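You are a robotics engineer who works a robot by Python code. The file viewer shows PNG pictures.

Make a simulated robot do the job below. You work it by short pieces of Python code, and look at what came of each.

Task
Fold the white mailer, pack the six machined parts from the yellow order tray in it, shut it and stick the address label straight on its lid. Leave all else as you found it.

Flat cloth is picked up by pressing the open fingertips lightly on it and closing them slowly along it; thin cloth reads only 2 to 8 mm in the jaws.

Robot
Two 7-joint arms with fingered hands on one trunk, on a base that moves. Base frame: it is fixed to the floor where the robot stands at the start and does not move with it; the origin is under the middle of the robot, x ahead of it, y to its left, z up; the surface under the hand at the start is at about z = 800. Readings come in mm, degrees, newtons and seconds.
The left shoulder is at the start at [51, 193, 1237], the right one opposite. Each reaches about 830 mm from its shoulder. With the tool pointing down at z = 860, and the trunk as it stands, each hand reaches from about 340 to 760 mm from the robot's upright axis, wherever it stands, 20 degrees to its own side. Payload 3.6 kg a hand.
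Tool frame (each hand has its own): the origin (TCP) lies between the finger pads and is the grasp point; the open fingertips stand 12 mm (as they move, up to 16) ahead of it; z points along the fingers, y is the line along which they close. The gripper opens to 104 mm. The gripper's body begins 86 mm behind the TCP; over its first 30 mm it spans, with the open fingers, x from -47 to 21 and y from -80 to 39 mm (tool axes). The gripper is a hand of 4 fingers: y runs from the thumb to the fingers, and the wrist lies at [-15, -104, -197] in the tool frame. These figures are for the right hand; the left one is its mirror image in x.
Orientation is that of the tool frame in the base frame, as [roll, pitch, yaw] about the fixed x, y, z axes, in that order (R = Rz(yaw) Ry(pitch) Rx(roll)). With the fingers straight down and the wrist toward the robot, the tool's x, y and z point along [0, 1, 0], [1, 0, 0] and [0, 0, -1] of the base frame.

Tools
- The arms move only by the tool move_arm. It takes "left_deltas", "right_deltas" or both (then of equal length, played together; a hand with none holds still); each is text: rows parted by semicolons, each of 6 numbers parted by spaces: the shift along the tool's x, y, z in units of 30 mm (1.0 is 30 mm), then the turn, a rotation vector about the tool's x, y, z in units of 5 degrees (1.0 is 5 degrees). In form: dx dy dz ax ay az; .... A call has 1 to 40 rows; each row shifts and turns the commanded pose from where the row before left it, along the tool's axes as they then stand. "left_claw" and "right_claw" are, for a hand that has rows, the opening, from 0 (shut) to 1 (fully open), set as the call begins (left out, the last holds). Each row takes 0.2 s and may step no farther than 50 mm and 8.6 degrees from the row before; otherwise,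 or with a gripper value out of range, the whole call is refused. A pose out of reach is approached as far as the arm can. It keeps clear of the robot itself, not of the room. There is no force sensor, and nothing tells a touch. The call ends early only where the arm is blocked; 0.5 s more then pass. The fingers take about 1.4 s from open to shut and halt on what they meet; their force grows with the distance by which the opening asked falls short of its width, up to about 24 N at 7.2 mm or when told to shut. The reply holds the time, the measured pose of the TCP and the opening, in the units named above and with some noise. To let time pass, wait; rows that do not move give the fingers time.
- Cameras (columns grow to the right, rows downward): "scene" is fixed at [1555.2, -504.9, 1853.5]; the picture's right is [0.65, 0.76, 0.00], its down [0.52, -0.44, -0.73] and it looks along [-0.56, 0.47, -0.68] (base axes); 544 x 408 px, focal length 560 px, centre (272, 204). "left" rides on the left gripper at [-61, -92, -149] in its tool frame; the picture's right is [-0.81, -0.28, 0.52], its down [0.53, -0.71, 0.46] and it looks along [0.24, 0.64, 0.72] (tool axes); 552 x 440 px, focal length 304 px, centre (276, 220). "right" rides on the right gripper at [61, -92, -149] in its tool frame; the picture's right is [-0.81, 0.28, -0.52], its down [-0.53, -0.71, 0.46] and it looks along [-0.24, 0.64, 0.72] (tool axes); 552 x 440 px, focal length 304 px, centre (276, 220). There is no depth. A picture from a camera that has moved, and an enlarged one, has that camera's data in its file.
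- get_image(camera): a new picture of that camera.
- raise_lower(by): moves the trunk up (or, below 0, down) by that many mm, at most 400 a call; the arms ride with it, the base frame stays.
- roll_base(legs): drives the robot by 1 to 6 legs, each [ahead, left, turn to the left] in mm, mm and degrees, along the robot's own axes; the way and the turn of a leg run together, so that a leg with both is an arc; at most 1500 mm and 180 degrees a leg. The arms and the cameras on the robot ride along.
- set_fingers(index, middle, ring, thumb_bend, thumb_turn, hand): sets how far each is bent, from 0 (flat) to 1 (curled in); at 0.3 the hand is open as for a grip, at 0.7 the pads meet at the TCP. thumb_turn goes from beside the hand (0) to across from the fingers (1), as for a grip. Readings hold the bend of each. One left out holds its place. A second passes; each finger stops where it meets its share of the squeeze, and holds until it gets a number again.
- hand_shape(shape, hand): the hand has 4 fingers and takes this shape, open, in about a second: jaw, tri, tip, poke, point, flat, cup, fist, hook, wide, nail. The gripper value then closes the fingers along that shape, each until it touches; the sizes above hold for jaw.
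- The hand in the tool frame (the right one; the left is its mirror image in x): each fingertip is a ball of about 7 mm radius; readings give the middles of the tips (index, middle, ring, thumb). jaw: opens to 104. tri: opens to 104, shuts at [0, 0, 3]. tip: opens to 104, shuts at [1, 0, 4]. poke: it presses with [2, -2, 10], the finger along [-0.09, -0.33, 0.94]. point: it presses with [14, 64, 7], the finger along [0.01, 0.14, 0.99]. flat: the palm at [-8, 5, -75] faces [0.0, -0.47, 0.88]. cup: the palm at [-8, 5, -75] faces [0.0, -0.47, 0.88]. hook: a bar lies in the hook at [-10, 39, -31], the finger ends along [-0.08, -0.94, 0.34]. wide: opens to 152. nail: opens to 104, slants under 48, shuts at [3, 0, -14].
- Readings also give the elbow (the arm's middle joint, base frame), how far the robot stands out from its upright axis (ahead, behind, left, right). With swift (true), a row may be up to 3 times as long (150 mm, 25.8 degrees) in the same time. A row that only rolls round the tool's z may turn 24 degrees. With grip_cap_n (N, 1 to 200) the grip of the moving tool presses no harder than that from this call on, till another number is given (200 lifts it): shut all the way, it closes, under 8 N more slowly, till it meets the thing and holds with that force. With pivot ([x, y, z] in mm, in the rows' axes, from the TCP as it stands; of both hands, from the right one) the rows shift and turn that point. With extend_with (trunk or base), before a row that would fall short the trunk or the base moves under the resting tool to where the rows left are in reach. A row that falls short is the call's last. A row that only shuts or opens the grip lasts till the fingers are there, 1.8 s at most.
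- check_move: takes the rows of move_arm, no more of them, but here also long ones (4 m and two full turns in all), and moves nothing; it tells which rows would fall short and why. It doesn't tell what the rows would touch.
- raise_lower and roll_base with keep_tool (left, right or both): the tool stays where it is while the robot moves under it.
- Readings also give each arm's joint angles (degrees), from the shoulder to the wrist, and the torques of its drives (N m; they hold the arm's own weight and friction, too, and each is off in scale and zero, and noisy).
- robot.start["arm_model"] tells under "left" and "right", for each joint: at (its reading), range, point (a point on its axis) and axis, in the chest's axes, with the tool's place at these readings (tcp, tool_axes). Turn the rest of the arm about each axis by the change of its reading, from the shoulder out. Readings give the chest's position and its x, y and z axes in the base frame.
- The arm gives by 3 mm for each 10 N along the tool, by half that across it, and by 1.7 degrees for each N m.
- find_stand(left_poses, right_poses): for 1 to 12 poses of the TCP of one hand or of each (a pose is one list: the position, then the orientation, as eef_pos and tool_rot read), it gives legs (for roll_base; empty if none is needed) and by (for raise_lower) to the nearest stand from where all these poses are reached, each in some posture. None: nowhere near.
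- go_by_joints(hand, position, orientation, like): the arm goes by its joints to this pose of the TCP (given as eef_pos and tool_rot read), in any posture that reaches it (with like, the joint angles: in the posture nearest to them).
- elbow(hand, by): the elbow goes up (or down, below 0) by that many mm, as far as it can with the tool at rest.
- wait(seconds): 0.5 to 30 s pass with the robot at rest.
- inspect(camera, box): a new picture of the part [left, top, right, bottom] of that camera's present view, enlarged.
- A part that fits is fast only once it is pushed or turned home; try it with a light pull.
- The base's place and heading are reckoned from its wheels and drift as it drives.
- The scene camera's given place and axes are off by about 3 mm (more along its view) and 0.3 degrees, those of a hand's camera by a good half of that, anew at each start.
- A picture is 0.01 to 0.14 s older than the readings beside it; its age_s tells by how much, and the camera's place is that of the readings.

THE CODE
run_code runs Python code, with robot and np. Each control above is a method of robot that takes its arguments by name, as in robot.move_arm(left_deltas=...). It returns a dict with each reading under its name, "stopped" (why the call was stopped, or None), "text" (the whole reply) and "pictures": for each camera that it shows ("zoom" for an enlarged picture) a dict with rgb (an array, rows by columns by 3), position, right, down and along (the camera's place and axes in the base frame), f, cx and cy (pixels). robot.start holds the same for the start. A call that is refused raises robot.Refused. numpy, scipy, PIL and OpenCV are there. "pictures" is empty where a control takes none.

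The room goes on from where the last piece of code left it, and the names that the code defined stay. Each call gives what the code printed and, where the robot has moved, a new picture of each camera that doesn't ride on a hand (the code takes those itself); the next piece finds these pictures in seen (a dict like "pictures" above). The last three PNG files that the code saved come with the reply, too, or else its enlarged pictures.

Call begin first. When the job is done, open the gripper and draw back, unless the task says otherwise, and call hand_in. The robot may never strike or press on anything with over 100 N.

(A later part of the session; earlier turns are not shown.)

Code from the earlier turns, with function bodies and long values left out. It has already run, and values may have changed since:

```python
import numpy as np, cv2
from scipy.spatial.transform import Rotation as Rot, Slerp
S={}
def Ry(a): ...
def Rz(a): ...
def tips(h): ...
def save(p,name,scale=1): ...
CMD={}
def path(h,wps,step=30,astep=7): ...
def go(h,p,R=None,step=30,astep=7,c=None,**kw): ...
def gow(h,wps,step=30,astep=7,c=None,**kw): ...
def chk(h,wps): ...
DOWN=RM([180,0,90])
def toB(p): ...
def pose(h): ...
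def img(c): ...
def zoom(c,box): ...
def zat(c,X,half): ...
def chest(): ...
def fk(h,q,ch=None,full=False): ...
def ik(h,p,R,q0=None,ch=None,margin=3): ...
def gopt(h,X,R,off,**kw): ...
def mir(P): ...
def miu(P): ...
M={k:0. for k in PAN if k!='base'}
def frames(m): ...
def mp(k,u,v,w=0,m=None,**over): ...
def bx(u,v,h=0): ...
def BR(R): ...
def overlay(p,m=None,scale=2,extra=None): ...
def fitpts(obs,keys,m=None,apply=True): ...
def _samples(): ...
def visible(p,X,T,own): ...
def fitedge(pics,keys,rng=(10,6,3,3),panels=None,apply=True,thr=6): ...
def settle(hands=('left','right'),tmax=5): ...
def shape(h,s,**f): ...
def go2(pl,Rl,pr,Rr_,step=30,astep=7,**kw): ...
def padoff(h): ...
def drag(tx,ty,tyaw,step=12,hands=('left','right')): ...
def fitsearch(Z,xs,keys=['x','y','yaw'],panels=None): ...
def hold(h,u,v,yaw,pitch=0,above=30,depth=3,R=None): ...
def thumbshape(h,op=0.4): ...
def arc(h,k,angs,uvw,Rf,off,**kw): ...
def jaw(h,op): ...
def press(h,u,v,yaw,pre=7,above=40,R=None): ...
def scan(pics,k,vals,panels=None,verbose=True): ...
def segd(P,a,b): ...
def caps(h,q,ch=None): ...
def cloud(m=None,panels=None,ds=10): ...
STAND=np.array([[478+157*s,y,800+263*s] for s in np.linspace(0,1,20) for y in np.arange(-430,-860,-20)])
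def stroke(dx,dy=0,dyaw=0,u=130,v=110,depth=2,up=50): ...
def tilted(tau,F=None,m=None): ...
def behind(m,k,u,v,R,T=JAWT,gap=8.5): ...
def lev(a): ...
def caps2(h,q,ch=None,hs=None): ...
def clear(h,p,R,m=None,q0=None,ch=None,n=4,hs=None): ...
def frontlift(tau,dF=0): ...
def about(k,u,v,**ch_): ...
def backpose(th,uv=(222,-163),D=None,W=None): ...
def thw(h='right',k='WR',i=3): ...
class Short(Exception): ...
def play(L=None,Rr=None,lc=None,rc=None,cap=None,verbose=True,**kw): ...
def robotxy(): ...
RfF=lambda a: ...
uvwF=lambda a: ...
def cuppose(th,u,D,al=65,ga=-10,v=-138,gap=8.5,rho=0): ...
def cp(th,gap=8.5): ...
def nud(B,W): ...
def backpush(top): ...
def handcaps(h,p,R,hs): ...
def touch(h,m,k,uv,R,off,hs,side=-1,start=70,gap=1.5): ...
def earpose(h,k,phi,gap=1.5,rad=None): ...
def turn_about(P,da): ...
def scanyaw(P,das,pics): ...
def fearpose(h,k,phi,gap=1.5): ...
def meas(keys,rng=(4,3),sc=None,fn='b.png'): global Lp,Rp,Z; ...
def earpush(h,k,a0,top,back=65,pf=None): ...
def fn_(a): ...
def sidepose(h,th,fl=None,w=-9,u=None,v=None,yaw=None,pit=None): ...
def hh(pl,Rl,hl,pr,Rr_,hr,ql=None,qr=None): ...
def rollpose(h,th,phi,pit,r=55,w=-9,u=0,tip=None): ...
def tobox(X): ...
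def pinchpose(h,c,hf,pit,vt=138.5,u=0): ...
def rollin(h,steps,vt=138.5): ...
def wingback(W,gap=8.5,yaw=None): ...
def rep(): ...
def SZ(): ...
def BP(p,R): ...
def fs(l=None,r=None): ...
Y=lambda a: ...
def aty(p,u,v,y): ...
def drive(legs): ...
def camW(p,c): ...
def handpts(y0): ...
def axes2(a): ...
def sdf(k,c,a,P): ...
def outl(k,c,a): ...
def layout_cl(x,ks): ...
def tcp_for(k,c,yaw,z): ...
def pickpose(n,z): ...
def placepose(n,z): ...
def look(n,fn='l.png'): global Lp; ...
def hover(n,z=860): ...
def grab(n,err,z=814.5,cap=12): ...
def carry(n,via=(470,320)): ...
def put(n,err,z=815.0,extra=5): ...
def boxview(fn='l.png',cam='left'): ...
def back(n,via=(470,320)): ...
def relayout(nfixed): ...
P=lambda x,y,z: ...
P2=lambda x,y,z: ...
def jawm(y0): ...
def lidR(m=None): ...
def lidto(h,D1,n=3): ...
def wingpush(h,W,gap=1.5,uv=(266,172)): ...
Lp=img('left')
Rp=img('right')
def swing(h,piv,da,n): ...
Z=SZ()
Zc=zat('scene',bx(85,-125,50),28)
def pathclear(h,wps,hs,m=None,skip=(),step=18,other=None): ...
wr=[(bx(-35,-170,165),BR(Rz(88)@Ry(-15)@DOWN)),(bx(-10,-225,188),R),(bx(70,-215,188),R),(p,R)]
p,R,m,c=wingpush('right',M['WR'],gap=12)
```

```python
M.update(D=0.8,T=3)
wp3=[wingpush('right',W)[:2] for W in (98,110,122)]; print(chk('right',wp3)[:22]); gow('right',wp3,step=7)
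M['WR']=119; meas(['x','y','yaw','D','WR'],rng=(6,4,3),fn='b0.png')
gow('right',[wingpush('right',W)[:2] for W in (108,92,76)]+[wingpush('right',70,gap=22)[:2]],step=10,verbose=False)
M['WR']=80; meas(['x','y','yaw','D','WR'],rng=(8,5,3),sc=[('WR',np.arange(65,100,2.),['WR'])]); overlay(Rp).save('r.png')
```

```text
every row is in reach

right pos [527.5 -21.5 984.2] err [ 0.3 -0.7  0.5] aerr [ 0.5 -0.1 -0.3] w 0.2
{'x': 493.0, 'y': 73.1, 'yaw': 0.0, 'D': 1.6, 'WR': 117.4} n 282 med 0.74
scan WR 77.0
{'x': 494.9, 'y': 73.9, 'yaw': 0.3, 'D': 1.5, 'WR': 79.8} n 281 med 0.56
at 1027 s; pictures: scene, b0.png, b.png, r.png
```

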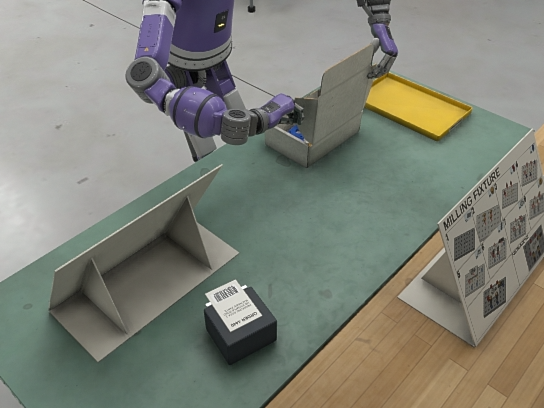

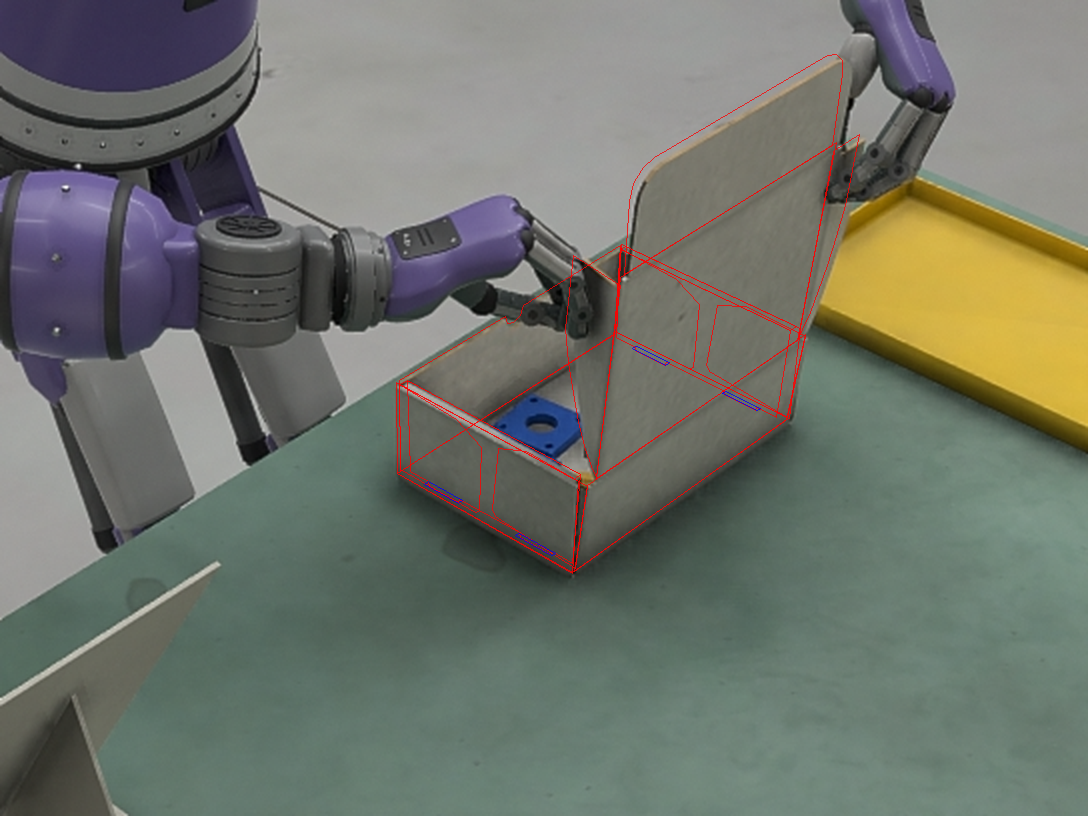

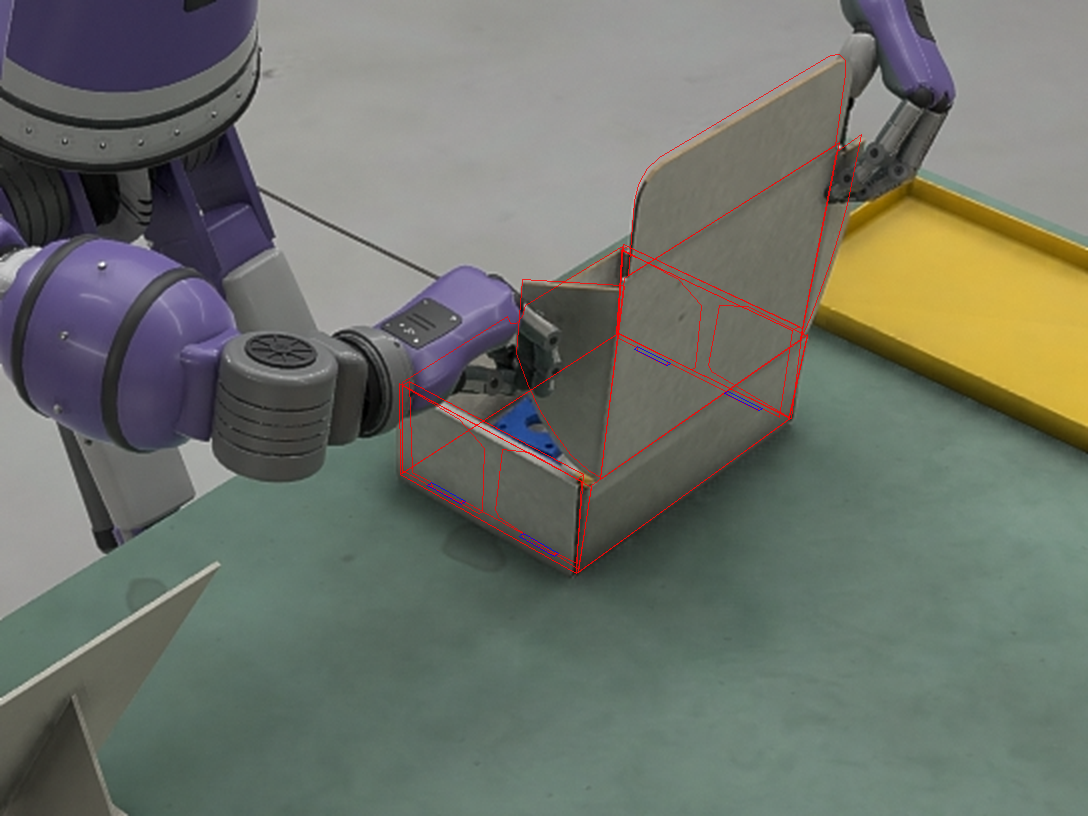

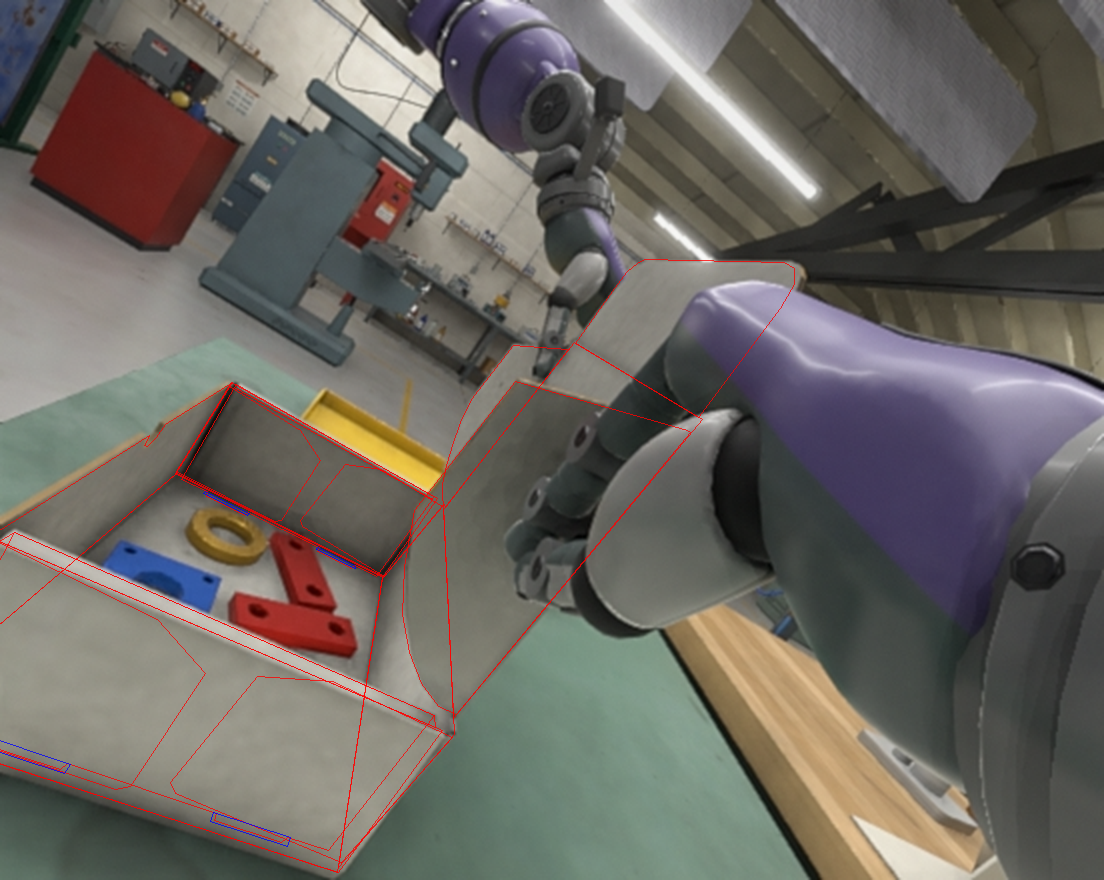

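```python
M.update(x=493.8,y=73.3,yaw=0.1,D=0.9)
wp3=[wingpush('right',W)[:2] for W in (80,95,110,121,130)]; print(chk('right',wp3)[:22]); gow('right',wp3,step=8)
M['WR']=125; meas(['WR'],rng=(6,4,3),fn=None)
gow('right',[wingpush('right',W)[:2] for W in (112,96,80)]+[wingpush('right',74,gap=30)[:2]],step=10,verbose=False)
M['WR']=84; meas(['x','y','yaw','D','WR'],rng=(6,4,3),sc=[('WR',np.arange(70,100,1.),['WR'])])
TY0=52
def tuckpull(T,gap=1.5,v=72,r=54,h='right',yaw=28):
    m=dict(M); m['T']=T; pit=np.interp(T,[0,60,105],[8,0,-14]); R=BR(Rz(yaw)@Ry(pit)@DOWN)
    p,c=touch(h,m,'T',(330+r,v),R,(6,TY0,4),jawm(TY0),side=-1,start=14,gap=gap)
    return p,R,m,c
q=None; CL=caps2('left',np.array(S['left_joint angles'],float),None,jawm(7))
for T in (3,20,40,60,80,100):
    p,R,m,c=tuckpull(T); r_=clear('right',p,R,m,q,hs=jawm(TY0),n=14); q=r_[0]
    print(T,c,tobox(p).round(0),r_[0],r_[1],[x for x in r_[2] if x[1] not in('idx2','mid2','ring2')][:2],hh(*pose('left'),jawm(7),p,R,jawm(TY0),None,q))
```

```text
every row is in reach

right pos [531.  -12.7 983.2] err [ 0.5 -0.9 -0.1] aerr [ 0.5  0.2 -0.2] w 0.2
{'WR': 127.8} n 259 med 0.8
scan WR 85.0
{'x': 492.0, 'y': 74.3, 'yaw': 0.2, 'D': 0.7, 'WR': 80.7} n 280 med 0.58
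3 idx2 [ 72.  43. 310.] [102.  16. -63.  95.  61. -93.  42.] 0.0 [(4, 'idx1', 'T'), (12, 'mid1', 'T')] [(53, 'palmA', 'idx2'), (58, 'palmA', 'idx1')]
20 idx2 [ 56.  43. 309.] [100.  18. -63. 101.  60. -93.  45.] 0.0 [(9, 'idx1', 'T'), (17, 'mid1', 'T')] [(55, 'cam', 'palmA'), (55, 'th0', 'idx2')]
40 idx2 [ 37.  42. 301.] [ 98.  20. -64. 108.  57. -93.  50.] 0.0 [(15, 'idx1', 'T'), (21, 'mid1', 'T')] [(49, 'th0', 'idx2'), (50, 'cam', 'palmA')]
60 idx2 [ 21.  42. 287.] [ 96.  22. -65. 115.  53. -92.  53.] 0.0 [(19, 'idx1', 'T'), (23, 'mid1', 'T')] [(46, 'th0', 'idx2'), (48, 'th1', 'idx2')]
80 idx2 [ 11.  42. 266.] [ 91.  25. -67. 122.  44. -89.  57.] 0.0 [(21, 'idx1', 'T'), (23, 'mid1', 'T')] [(46, 'th1', 'idx2'), (47, 'th0', 'idx2')]
100 mid2 [  7.  42. 243.] [ 86.  28. -70. 127.  32. -85.  60.] 0.0 [(22, 'mid1', 'T'), (23, 'idx1', 'T')] [(44, 'th1', 'idx2'), (47, 'th2', 'idx2')]
at 1032 s; pictures: scene, b.png
```

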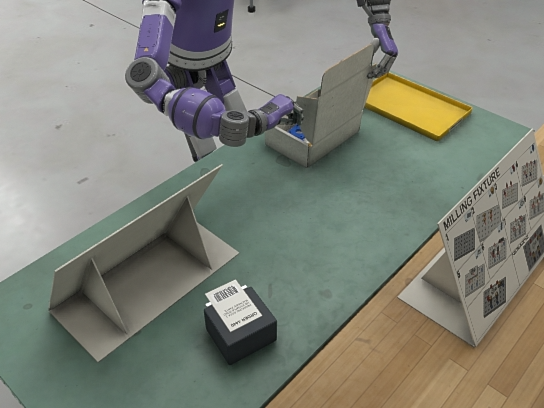

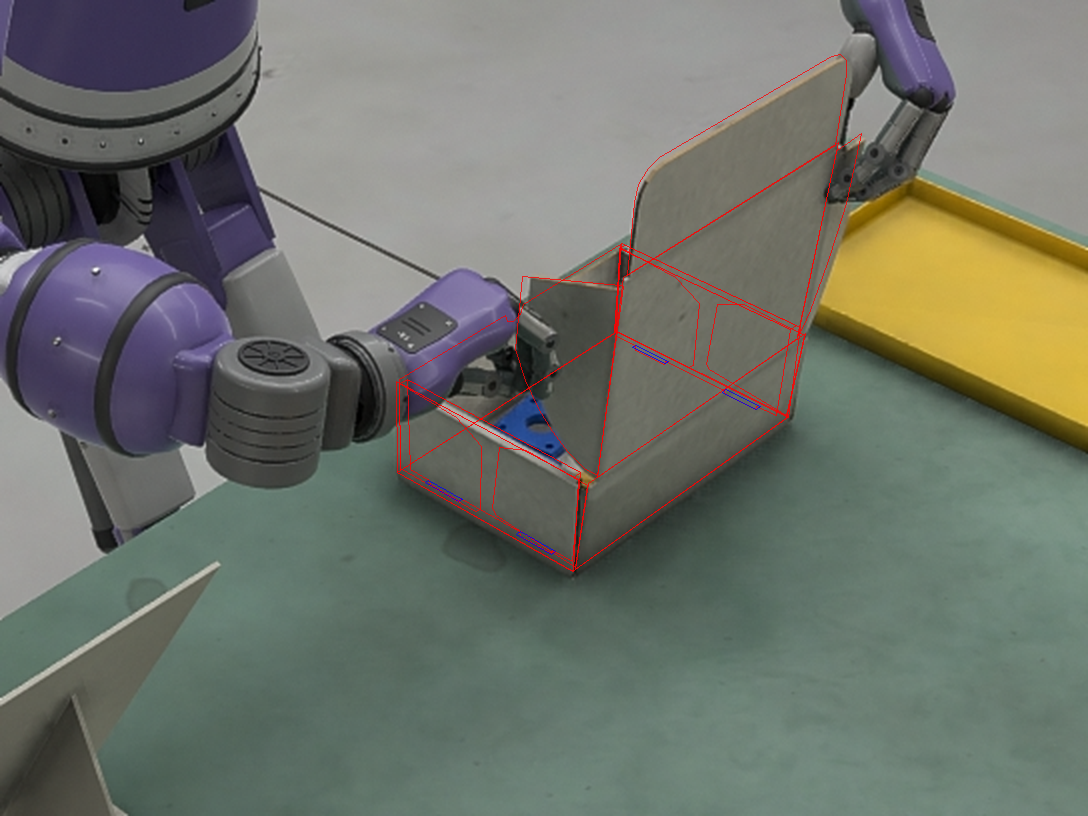

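```python
M.update(x=493.5,y=73.3,yaw=0.1,D=0.3,WR=86,T=3)
p0,R0,m,c=tuckpull(3,gap=9)
wr=[(bx(10,-215,230),BR(Rz(80)@Ry(-30)@DOWN)),(bx(-10,-150,330),BR(Rz(50)@Ry(-10)@DOWN)),(bx(20,-20,370),R0),(p0+[0,0,55],R0),(p0,R0)]
cl_=pathclear('right',wr,jawm(TY0)); wp=[tuckpull(T)[:2] for T in (3,14,25,36,47)]; t=chk('right',wr+wp+[tuckpull(T)[:2] for T in (60,80,100)]); print(t[:200])
assert 'every row' in t and cl_>5
gow('right',wr[:1],step=20,verbose=False); gow('right',wr[1:4],c=0.85,step=25,verbose=False); settle(['right']); gow('right',wr[4:],step=10); print(S['right_fingertips'])
gow('right',wp,step=6)
M['T']=42; meas(['x','y','yaw','D','T'],rng=(8,5,3))
```

```text
n 29 ikerr 0.0 [(6, 'idx2', 'T', 27), (14, 'idx2', 'WR', 0), (32, 'ring2', 'D', 0), (52, 'idx2', 'other palmA', 28)] [106.  18. -69.  92.  65. -88.  42.]
every row is in reach
right fingertips at the last pose, as now bent (base frame): [[551.0, 570.0, 1040.0], [560.0, 556.0, 1041.0], [570.0, 543.0, 1044.0], [549.0, 560.0, 1041.0]]
right pos [ 572.7  114.5 1110.1] err [ 0.4 -1.7  0.1] aerr [ 0.4 -0.  -0.3] w 88.4
[[5.4, 51.0, 4.3], [-10.7, 50.7, 4.3], [-28.2, 51.5, 0.1], [0.0, -51.5, 3.1]]
right pos [ 529.8  114.3 1099.9] err [ 3.7 -1.4  2.9] aerr [ 0.4 -0.6 -0.7] w 88.6
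{'x': 493.6, 'y': 74.1, 'yaw': -0.3, 'D': 1.3, 'T': 31.8} n 243 med 0.51
at 1043 s; pictures: scene, b.png
```

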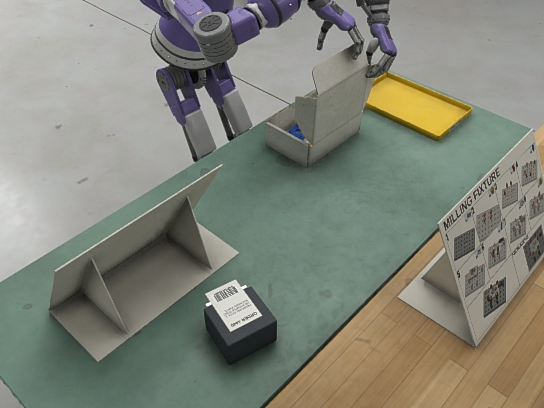

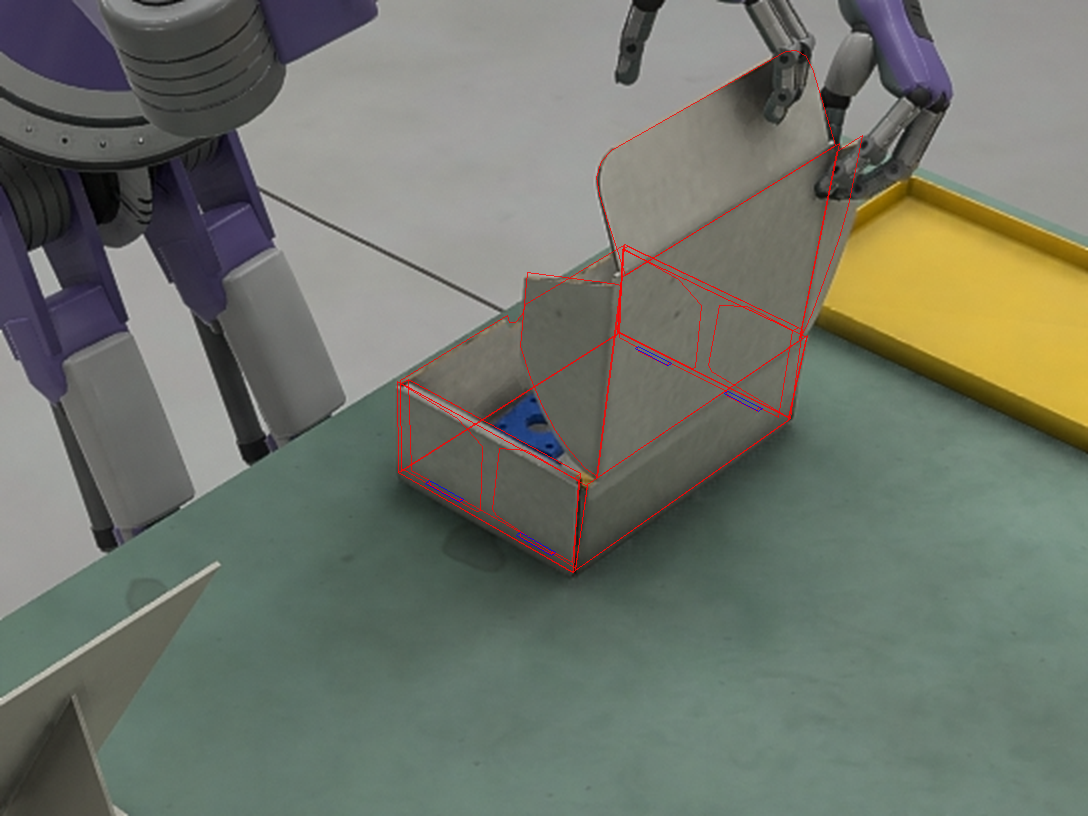

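```python
M['D']=1.8
gow('right',[tuckpull(T)[:2] for T in (58,70,82)],step=6)
M['T']=70; meas(['x','y','yaw','D','T'],rng=(8,5,3),fn='b0.png',sc=[('T',np.arange(55,90,2.),['T'])])
if abs(M['yaw'])<2.5 and M['T']>58:
    gow('right',[tuckpull(T)[:2] for T in (94,106)],step=6)
    M['T']=96; meas(['x','y','yaw','D','T'],rng=(8,5,3),sc=[('T',np.arange(80,112,2.),['T'])]); print(tobox(tips('right')).round(0).tolist())
```

```text
right pos [ 501.6  116.  1067.2] err [ 1.  -0.2  4.4] aerr [ 0.8 -0.4 -0.1] w 89.0
scan T 75.0
{'x': 493.8, 'y': 73.6, 'yaw': -0.2, 'D': 2.6, 'T': 73.0} n 244 med 0.48
right pos [ 497.1  115.6 1040. ] err [ 1.7 -0.5  5. ] aerr [ 0.4 -1.  -0.2] w 88.7
scan T 102.0
{'x': 493.9, 'y': 73.2, 'yaw': -0.2, 'D': 2.7, 'T': 100.8} n 227 med 0.39
[[43.0, 70.0, 249.0], [55.0, 56.0, 251.0], [60.0, 41.0, 253.0], [-40.0, 20.0, 224.0]]
at 1048 s; pictures: scene, b0.png, b.png
```

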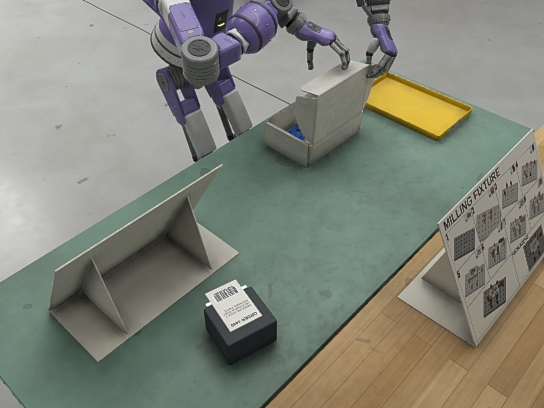

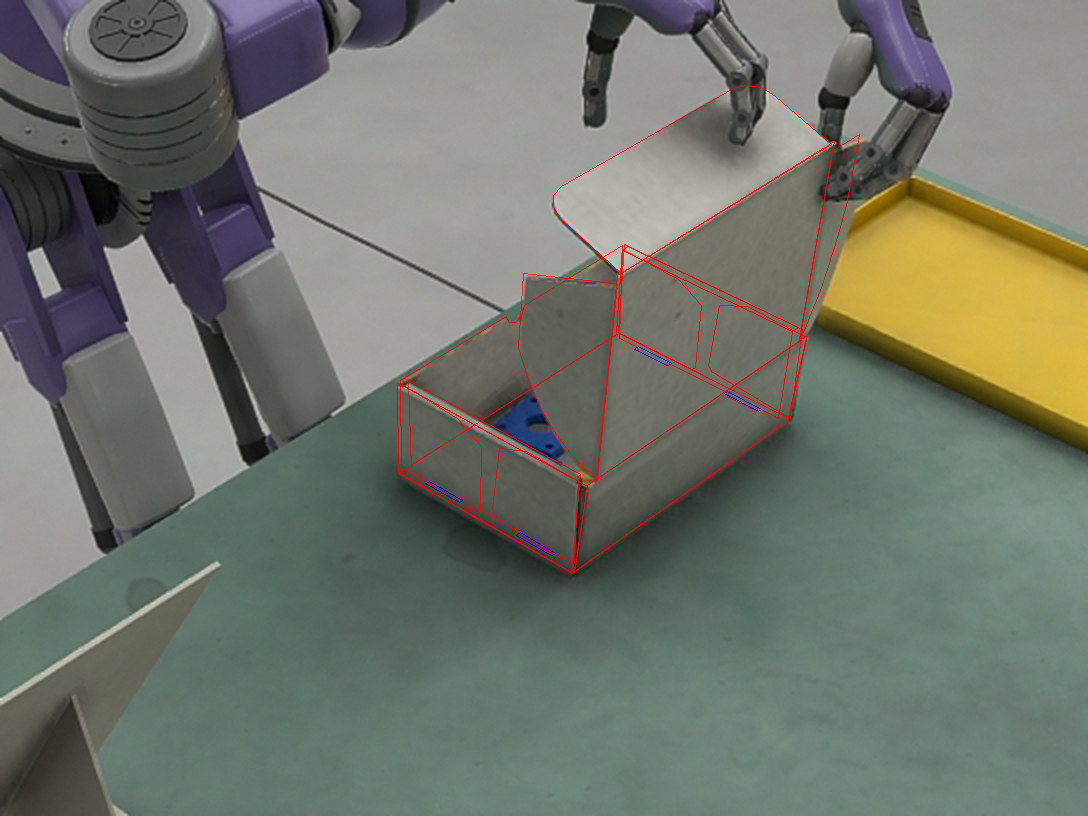

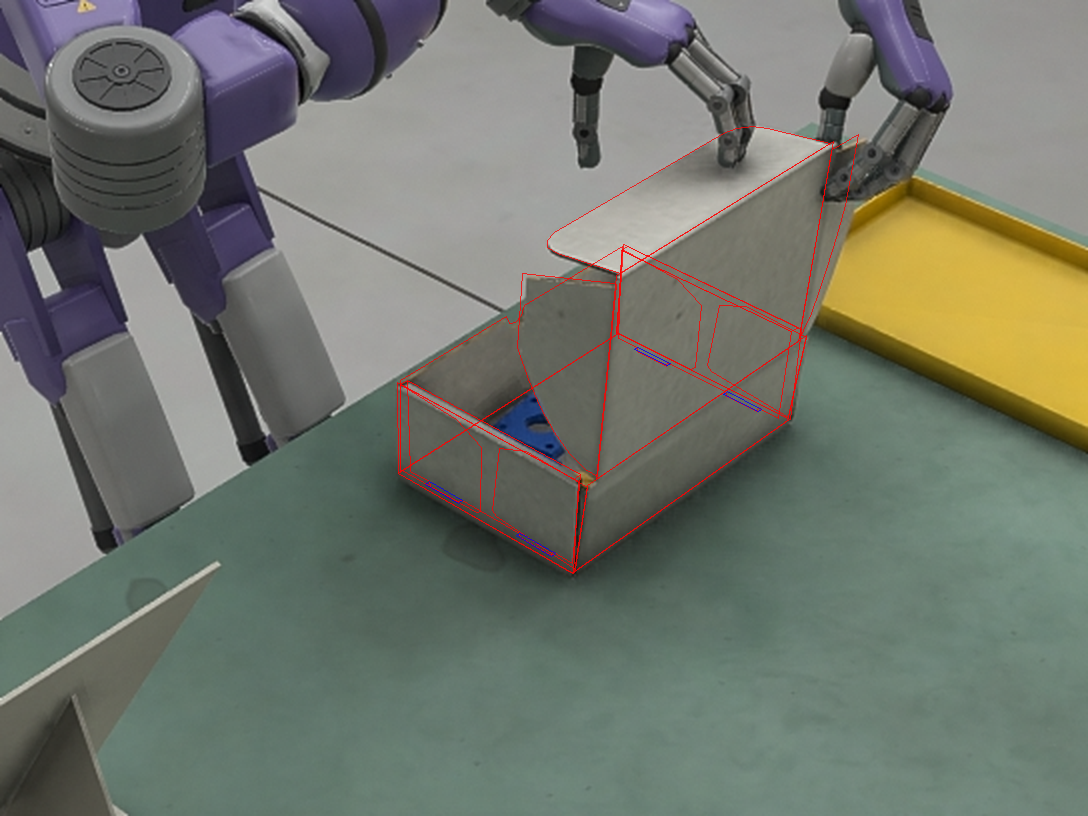

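```python
gow('right',[tuckpull(T)[:2] for T in (90,75,60)]+[tuckpull(56,gap=20)[:2]],step=10,verbose=False)
M['T']=66; meas(['x','y','yaw','D','T'],rng=(8,5,3),fn='b0.png',sc=[('T',np.arange(50,80,2.),['T'])])
def tuckpinch(r=20,v=45,m=None,tw=20):
    m=M if m is None else m
    R=BR(Ry(-(m['B']+m['D']+m['T']-90))@DOWN); R=R@Ry(tw)
    return mp('T',330+r,v,0,m=m),R
p1,R1=tuckpinch(); print('wrist side',tobox(p1+R1@[-15,-104,-197]))
if tobox(p1+R1@[-15,-104,-197])[1]>45: p1,R1=tuckpinch(tw=-20); TW=-20
else: TW=20
p2=tuckpinch(r=105,v=25,tw=TW)[0]
p,R=CMD['right']
wr=[(p+[-10,-10,30],R),(p2+[-30,0,35],Rot.from_matrix([R,R1]).mean().as_matrix()),(p2,R1),(p1,R1)]
pathclear('right',wr[:2],jawm(TY0)); pathclear('right',wr,jawm(26)); print(chk('right',wr)[:200],TW)
```

```text
scan T 60.0
{'x': 493.2, 'y': 73.4, 'yaw': 0.2, 'D': 0.9, 'T': 65.2} n 263 med 0.62
wrist side [-121.51  -36.47  251.34]
n 7 ikerr 12.3 [(22, 'idx2', 'T', 0), (52, 'palmA', 'other cam', 0), (61, 'mid2', 'D', 0), (85, 'idx2', 'WL', 0)] [ 88.  28. -65. 141.  21. -96.  69.]
n 17 ikerr 18.0 [(-2, 'palmB', 'T', 16), (20, 'ring2', 'D', 16), (52, 'palmA', 'other cam', 0), (66, 'idx2', 'WL', 16)] [ 25.  -1. -31. 117. -36. -25.  42.]
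right hand would fall short: row 3 (row 3: joint 4 at its end (1 is at the shoulder); short by 45.0 mm and 32.0 degrees; another posture of the arm reaches the last pose; with extend_with the robot lo 20
at 1050 s; pictures: scene, b0.png
```

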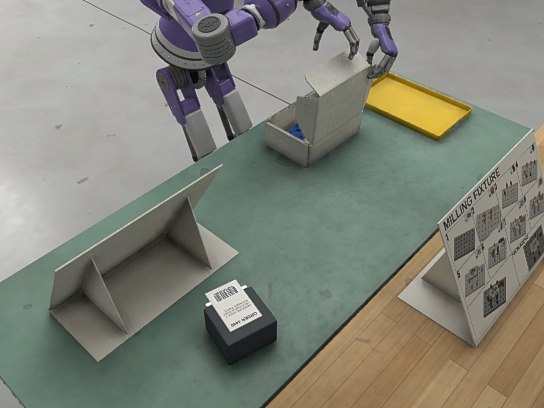

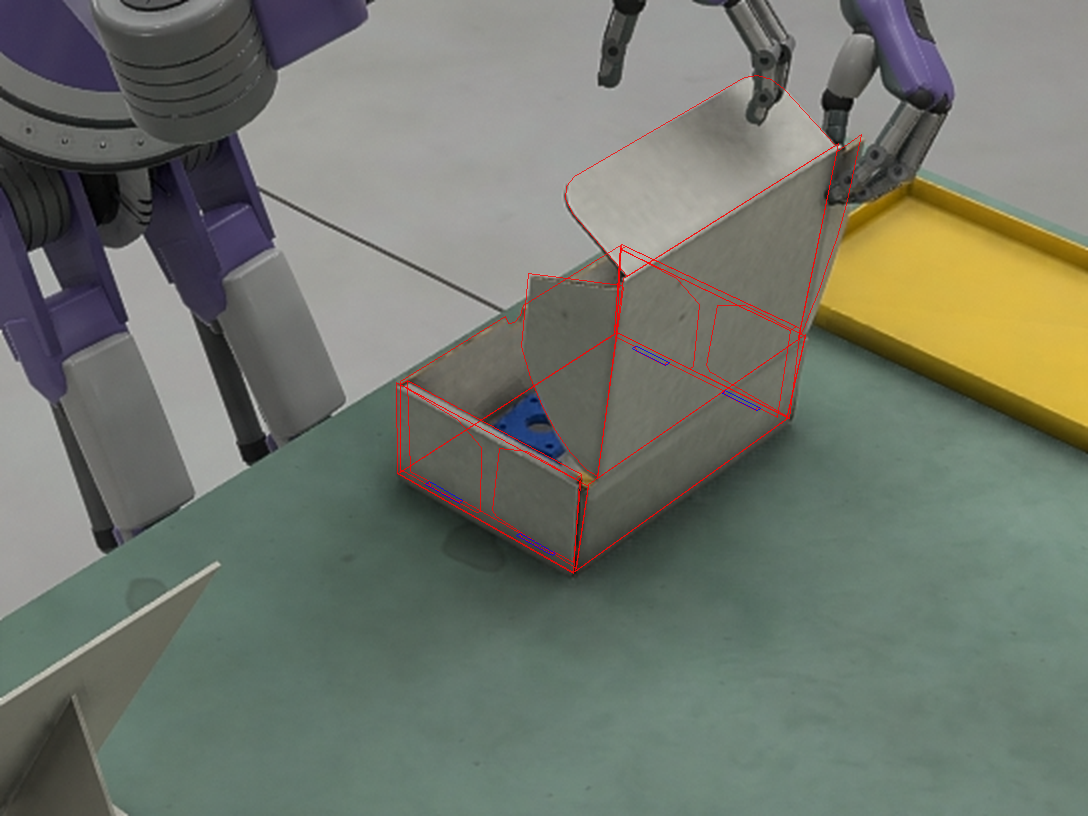

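```python
def tuckpinch(r=15,v=38,w=0,m=None,tw=6,dp=8):
    m=M if m is None else m
    R=BR(Ry(-(m['B']+m['D']+m['T']-90)+dp)@DOWN)@Ry(tw)
    return mp('T',330+r,v,w,m=m),R
p,R=CMD['right']; f=np.array([-11,52,4.]); F0=p+R@f
p2,R1=tuckpinch(r=45,w=28); F1=p2+R1@f
wr=[]
for s in (0.25,0.5,0.75,1.0):
    Rs=R@Rot.from_rotvec(Rot.from_matrix(R.T@R1).as_rotvec()*s).as_matrix(); wr.append((F0+(F1-F0)*s+[0,0,6*np.sin(np.pi*s)]-Rs@f,Rs))
wr+=[tuckpinch(r=24,w=0)]
c1=pathclear('right',wr,jawm(TY0)); print(clear('right',*tuckpinch(),None,hs=jawm(20),n=4)); print(chk('right',wr+[tuckpinch()])[:200])
```

```text
n 10 ikerr 0.0 [(13, 'palmB', 'T', 8), (32, 'mid2', 'D', 7), (50, 'idx2', 'other th0', 0), (70, 'idx2', 'WL', 0)] [ 86.  23. -95. 119. -28. -93.  95.]
(array([ 87.,  23., -96., 117., -27., -92.,  97.]), 0.0, [(8, 'palmB', 'T'), (11, 'mid2', 'T'), (12, 'idx2', 'T'), (12, 'palmA', 'T')])
every row is in reach
right fingertips at the last pose, as now bent (base frame): [[667.0, 579.0, 1093.0], [669.0, 562.0, 1091.0], [670.0, 545.0, 1093.0], [605.0, 565.0, 1010.0]]
at 1050 s; pictures: scene
```

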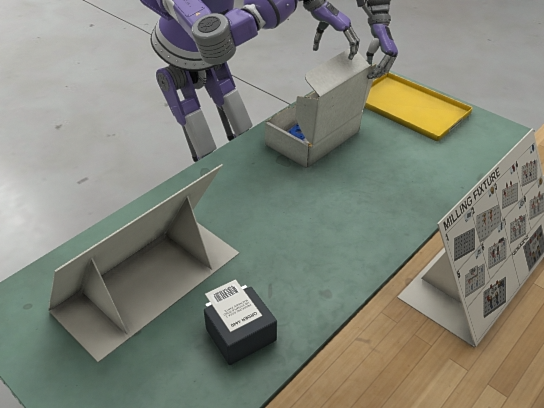

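```python
gow('right',wr,step=15,astep=5,verbose=False)
go('right',CMD['right'][0],None,c=0.25,verbose=False); settle(['right'])
p1,R1=tuckpinch(); go('right',p1,R1,step=5); go('right',p1,R1,c=0,cap=24,verbose=False); settle(['right']); print(S['right_fingertips'])
go('left',CMD['left'][0]+[0,0,4],None,step=2,verbose=False)
go('right',p1+[0,0,-8],R1,step=2)
go('left',CMD['left'][0],None,c=0.3,verbose=False); settle(['left'])
p,R=CMD['left']; go('left',p-R[:,2]*75+[0,25,0],R,step=12,verbose=False)
M['WL']=10; meas(['x','y','yaw','D','T','WL'],rng=(8,5,3),sc=[('WL',np.arange(-6,30,2.),['WL'])]); overlay(Lp).save('l.png')
```

```text
right pos [ 584.1  109.9 1053.8] err [ 0.3 -1.8  0.8] aerr [ 0.  -0.1 -0.1] w 24.2
[[6.0, 4.6, 3.1], [-10.8, 5.2, 2.8], [-26.9, 5.1, 0.7], [1.3, -7.0, 3.0]]
right pos [ 584.9  111.3 1053.7] err [ 1.2 -0.4  8.7] aerr [ 0.1 -0.4 -0. ] w 0.0
scan WL 18.0
{'x': 491.7, 'y': 73.7, 'yaw': 0.6, 'D': 0.1, 'T': 61.4, 'WL': 19.1} n 163 med 0.49
at 1068 s; pictures: scene, b.png, l.png
```

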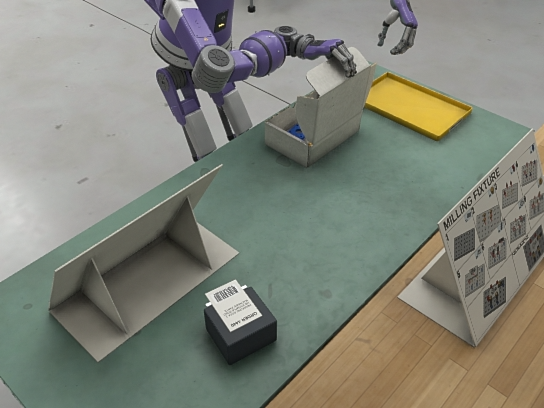

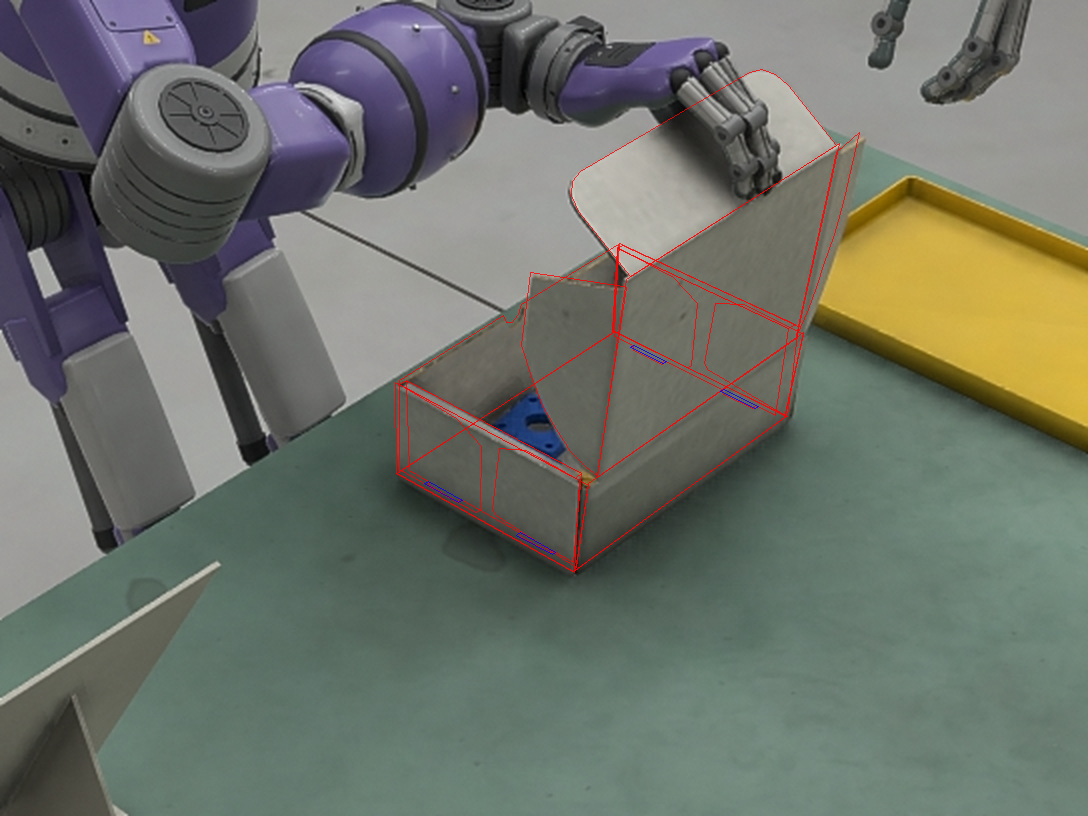

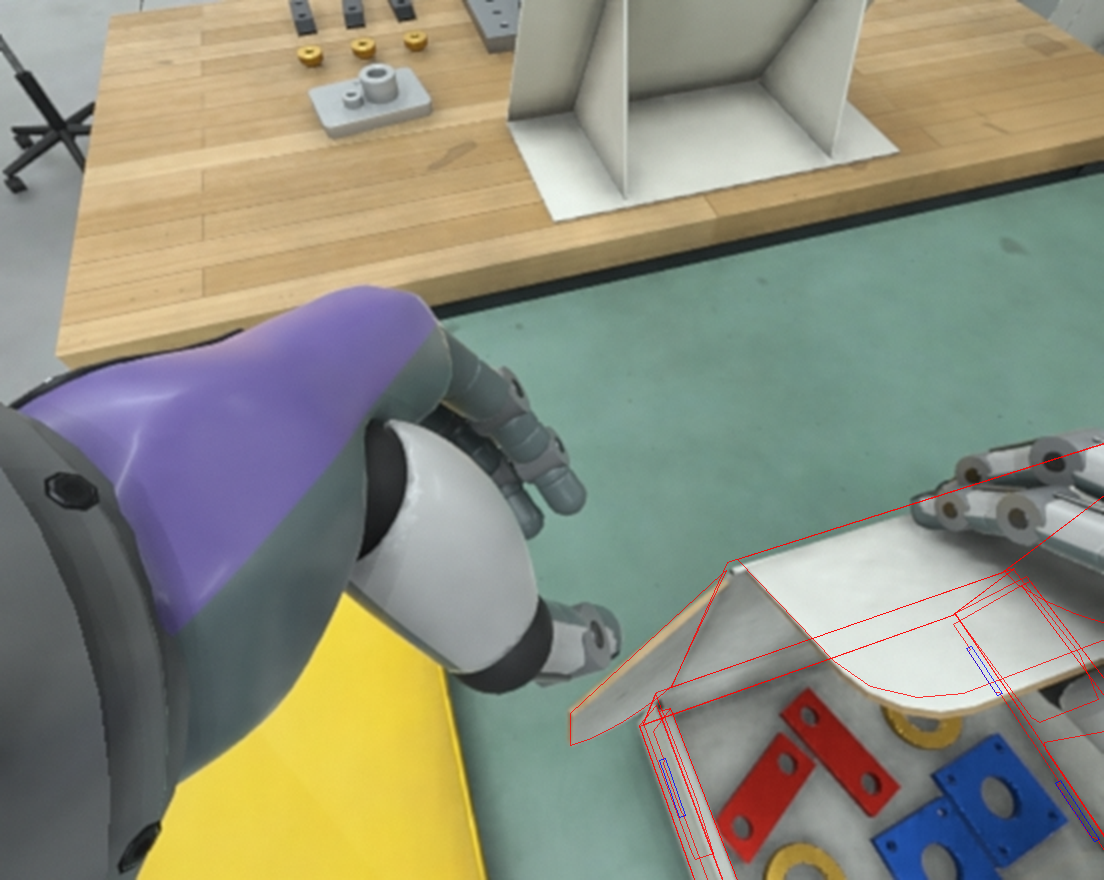

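```python
go('right',CMD['right'][0]+[0,0,2.5],None,step=2)
M.update(x=493.3,y=73.2,yaw=0.1,D=0.6,T=64,WL=18)
go('left',CMD['left'][0],None,c=0,verbose=False); settle(['left'])
p,R,m,c=wingpush('left',M['WL'],gap=10)
wl=[(p+[12,30,75],R),(p+[4,8,20],R),(p,R)]
c1=pathclear('left',wl,jawm(7),other=jawm(7)); wp=[wingpush('left',W)[:2] for W in (19,30,42,55)]
allw=[wingpush('left',W)[:2] for W in (70,85,100,115,130)]
t=chk('left',wl+wp+allw); print(t[:200]); print([hh(a,b,jawm(7),*pose('right'),jawm(7))[0] for a,b in allw[-2:]])
print(clear('left',*allw[-1],dict(M,WL=130),hs=jawm(7),n=12)[2])
assert 'every row' in t and c1>5
gow('left',wl,step=15,verbose=False); gow('left',wp,step=6)
M['WL']=48; meas(['x','y','yaw','D','T','WL'],rng=(8,5,3),sc=[('WL',np.arange(30,62,2.),['WL'])]); overlay(Lp).save('l.png')
```

```text
right pos [ 585.   111.1 1052. ] err [ 1.3 -0.6  4.5] aerr [ 0.3 -0.4 -0. ] w 0.0
n 17 ikerr 0.0 [(10, 'idx1', 'WL', 16), (51, 'idx2', 'D', 16), (60, 'idx0', 'T', 16), (104, 'idx2', 'L', 16)] [ 83.  50. -68.  65. 145. -67. -90.]
every row is in reach
left fingertips at the last pose, as now bent (base frame): [[570.0, 603.0, 981.0], [587.0, 610.0, 984.0], [598.0, 623.0, 986.0], [578.0, 606.0, 988.0]]
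[(46, 'idx0', 'th0'), (30, 'idx0', 'th0')]
[(1, 'mid2', 'WL'), (2, 'idx2', 'WL'), (3, 'ring2', 'WL'), (10, 'mid1', 'WL'), (12, 'idx1', 'WL'), (12, 'ring1', 'WL'), (13, 'th2', 'WL'), (17, 'palmB', 'T'), (18, 'ring0', 'WL'), (22, 'mid0', 'WL'), (24, 'idx0', 'WL'), (29, 'palmA', 'T')]
left pos [557.6 236.1 984.5] err [ 0.8 -0.4  0.5] aerr [0.3 0.1 0. ] w 0.2
scan WL 52.0
{'x': 493.1, 'y': 73.5, 'yaw': 0.4, 'D': 1.5, 'T': 59.1, 'WL': 50.3} n 280 med 0.54
at 1081 s; pictures: scene, b.png, l.png
```

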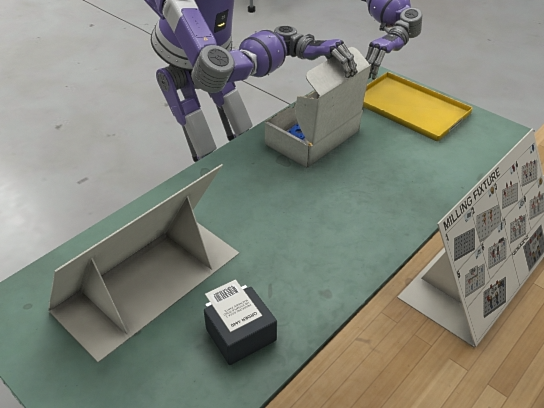

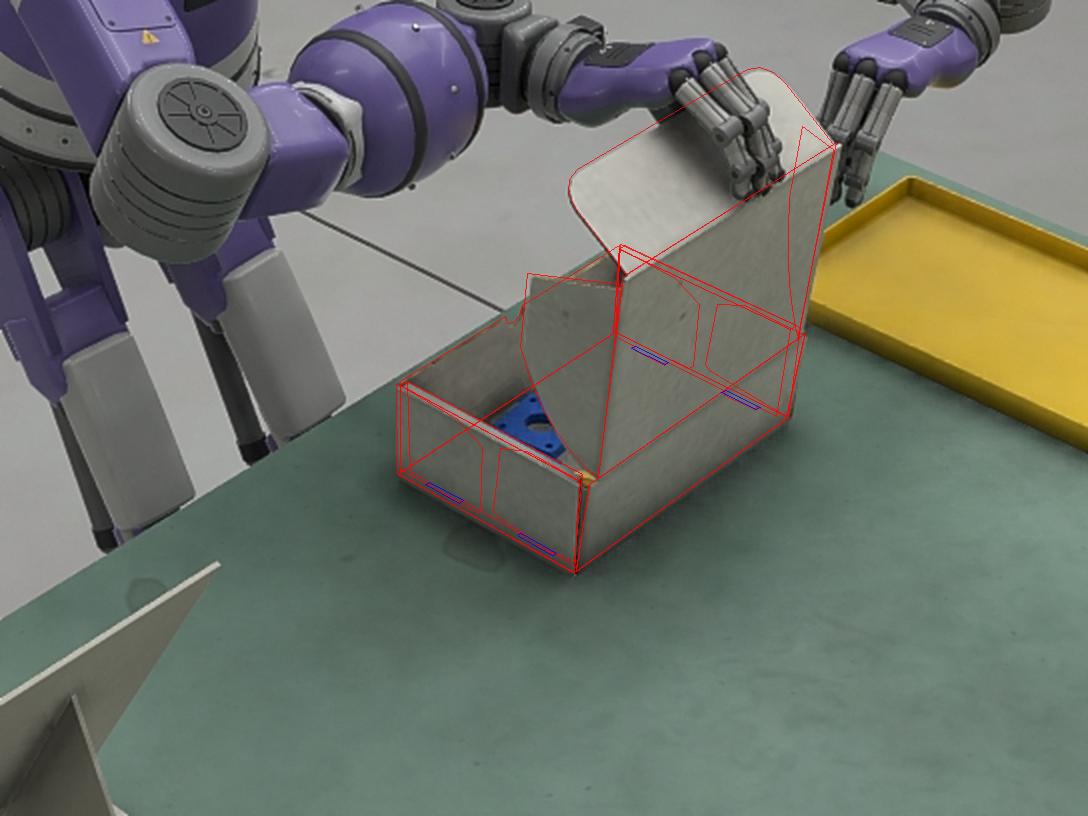

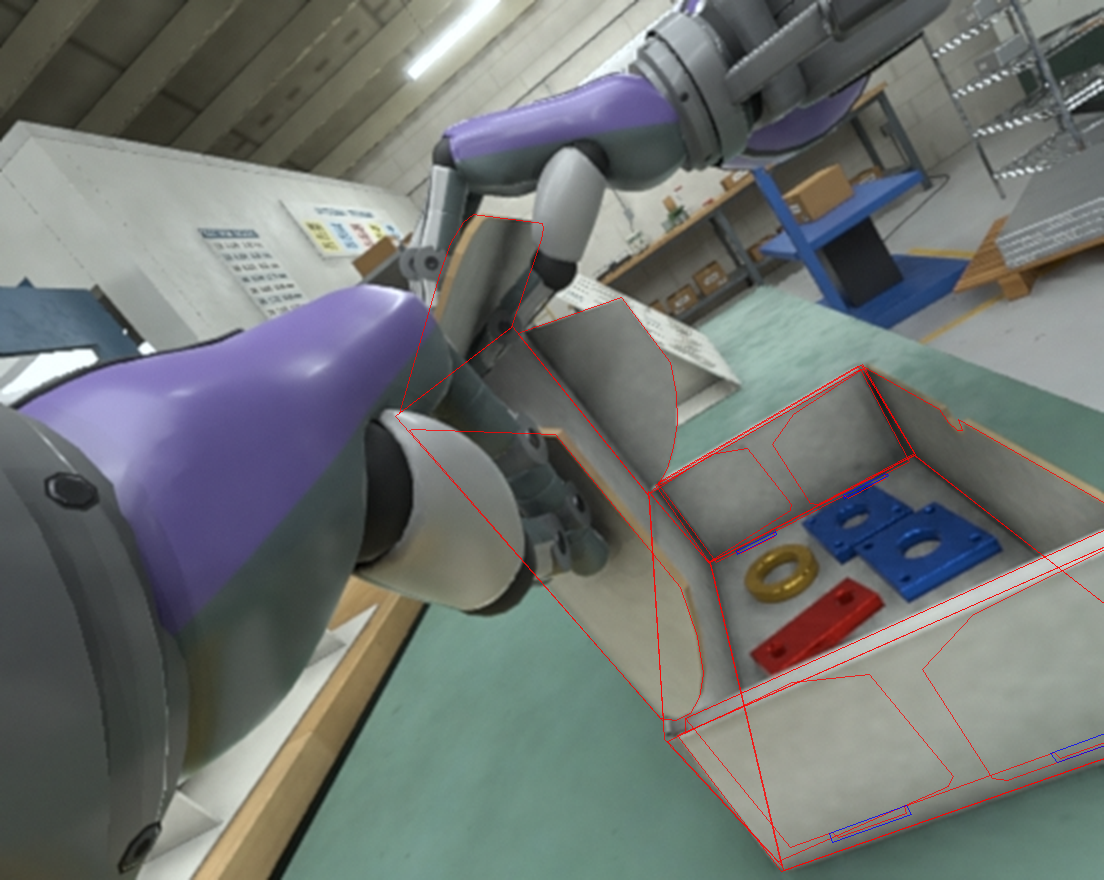

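```python
M.update(x=493.3,y=73.3,yaw=0.1,D=1.0,T=61)
gow('left',[wingpush('left',W)[:2] for W in (68,82,96,108,120,130)],step=7)
M['WL']=125; meas(['x','y','yaw','D','WL'],rng=(6,4,3),fn=None); overlay(Lp).save('l0.png')
gow('left',[wingpush('left',W)[:2] for W in (112,96,80)]+[wingpush('left',76,gap=35)[:2]],step=10,verbose=False)
M['WL']=85; meas(['x','y','yaw','D','WL','WR'],rng=(6,4,3),sc=[('WL',np.arange(70,100,1.),['WL'])]); overlay(Lp).save('l.png')
```

```text
left pos [529.4 157.9 982.9] err [-0.1 -0.7 -0.4] aerr [ 0.2 -0.1  0. ] w 0.2
{'x': 492.9, 'y': 73.2, 'yaw': 0.3, 'D': 0.1, 'WL': 121.5} n 196 med 0.48
scan WL 98.0
{'x': 491.9, 'y': 72.9, 'yaw': 0.8, 'D': 0.4, 'WL': 100.8, 'WR': 84.8} n 267 med 0.54
at 1091 s; pictures: scene, l0.png, b.png, l.png
```

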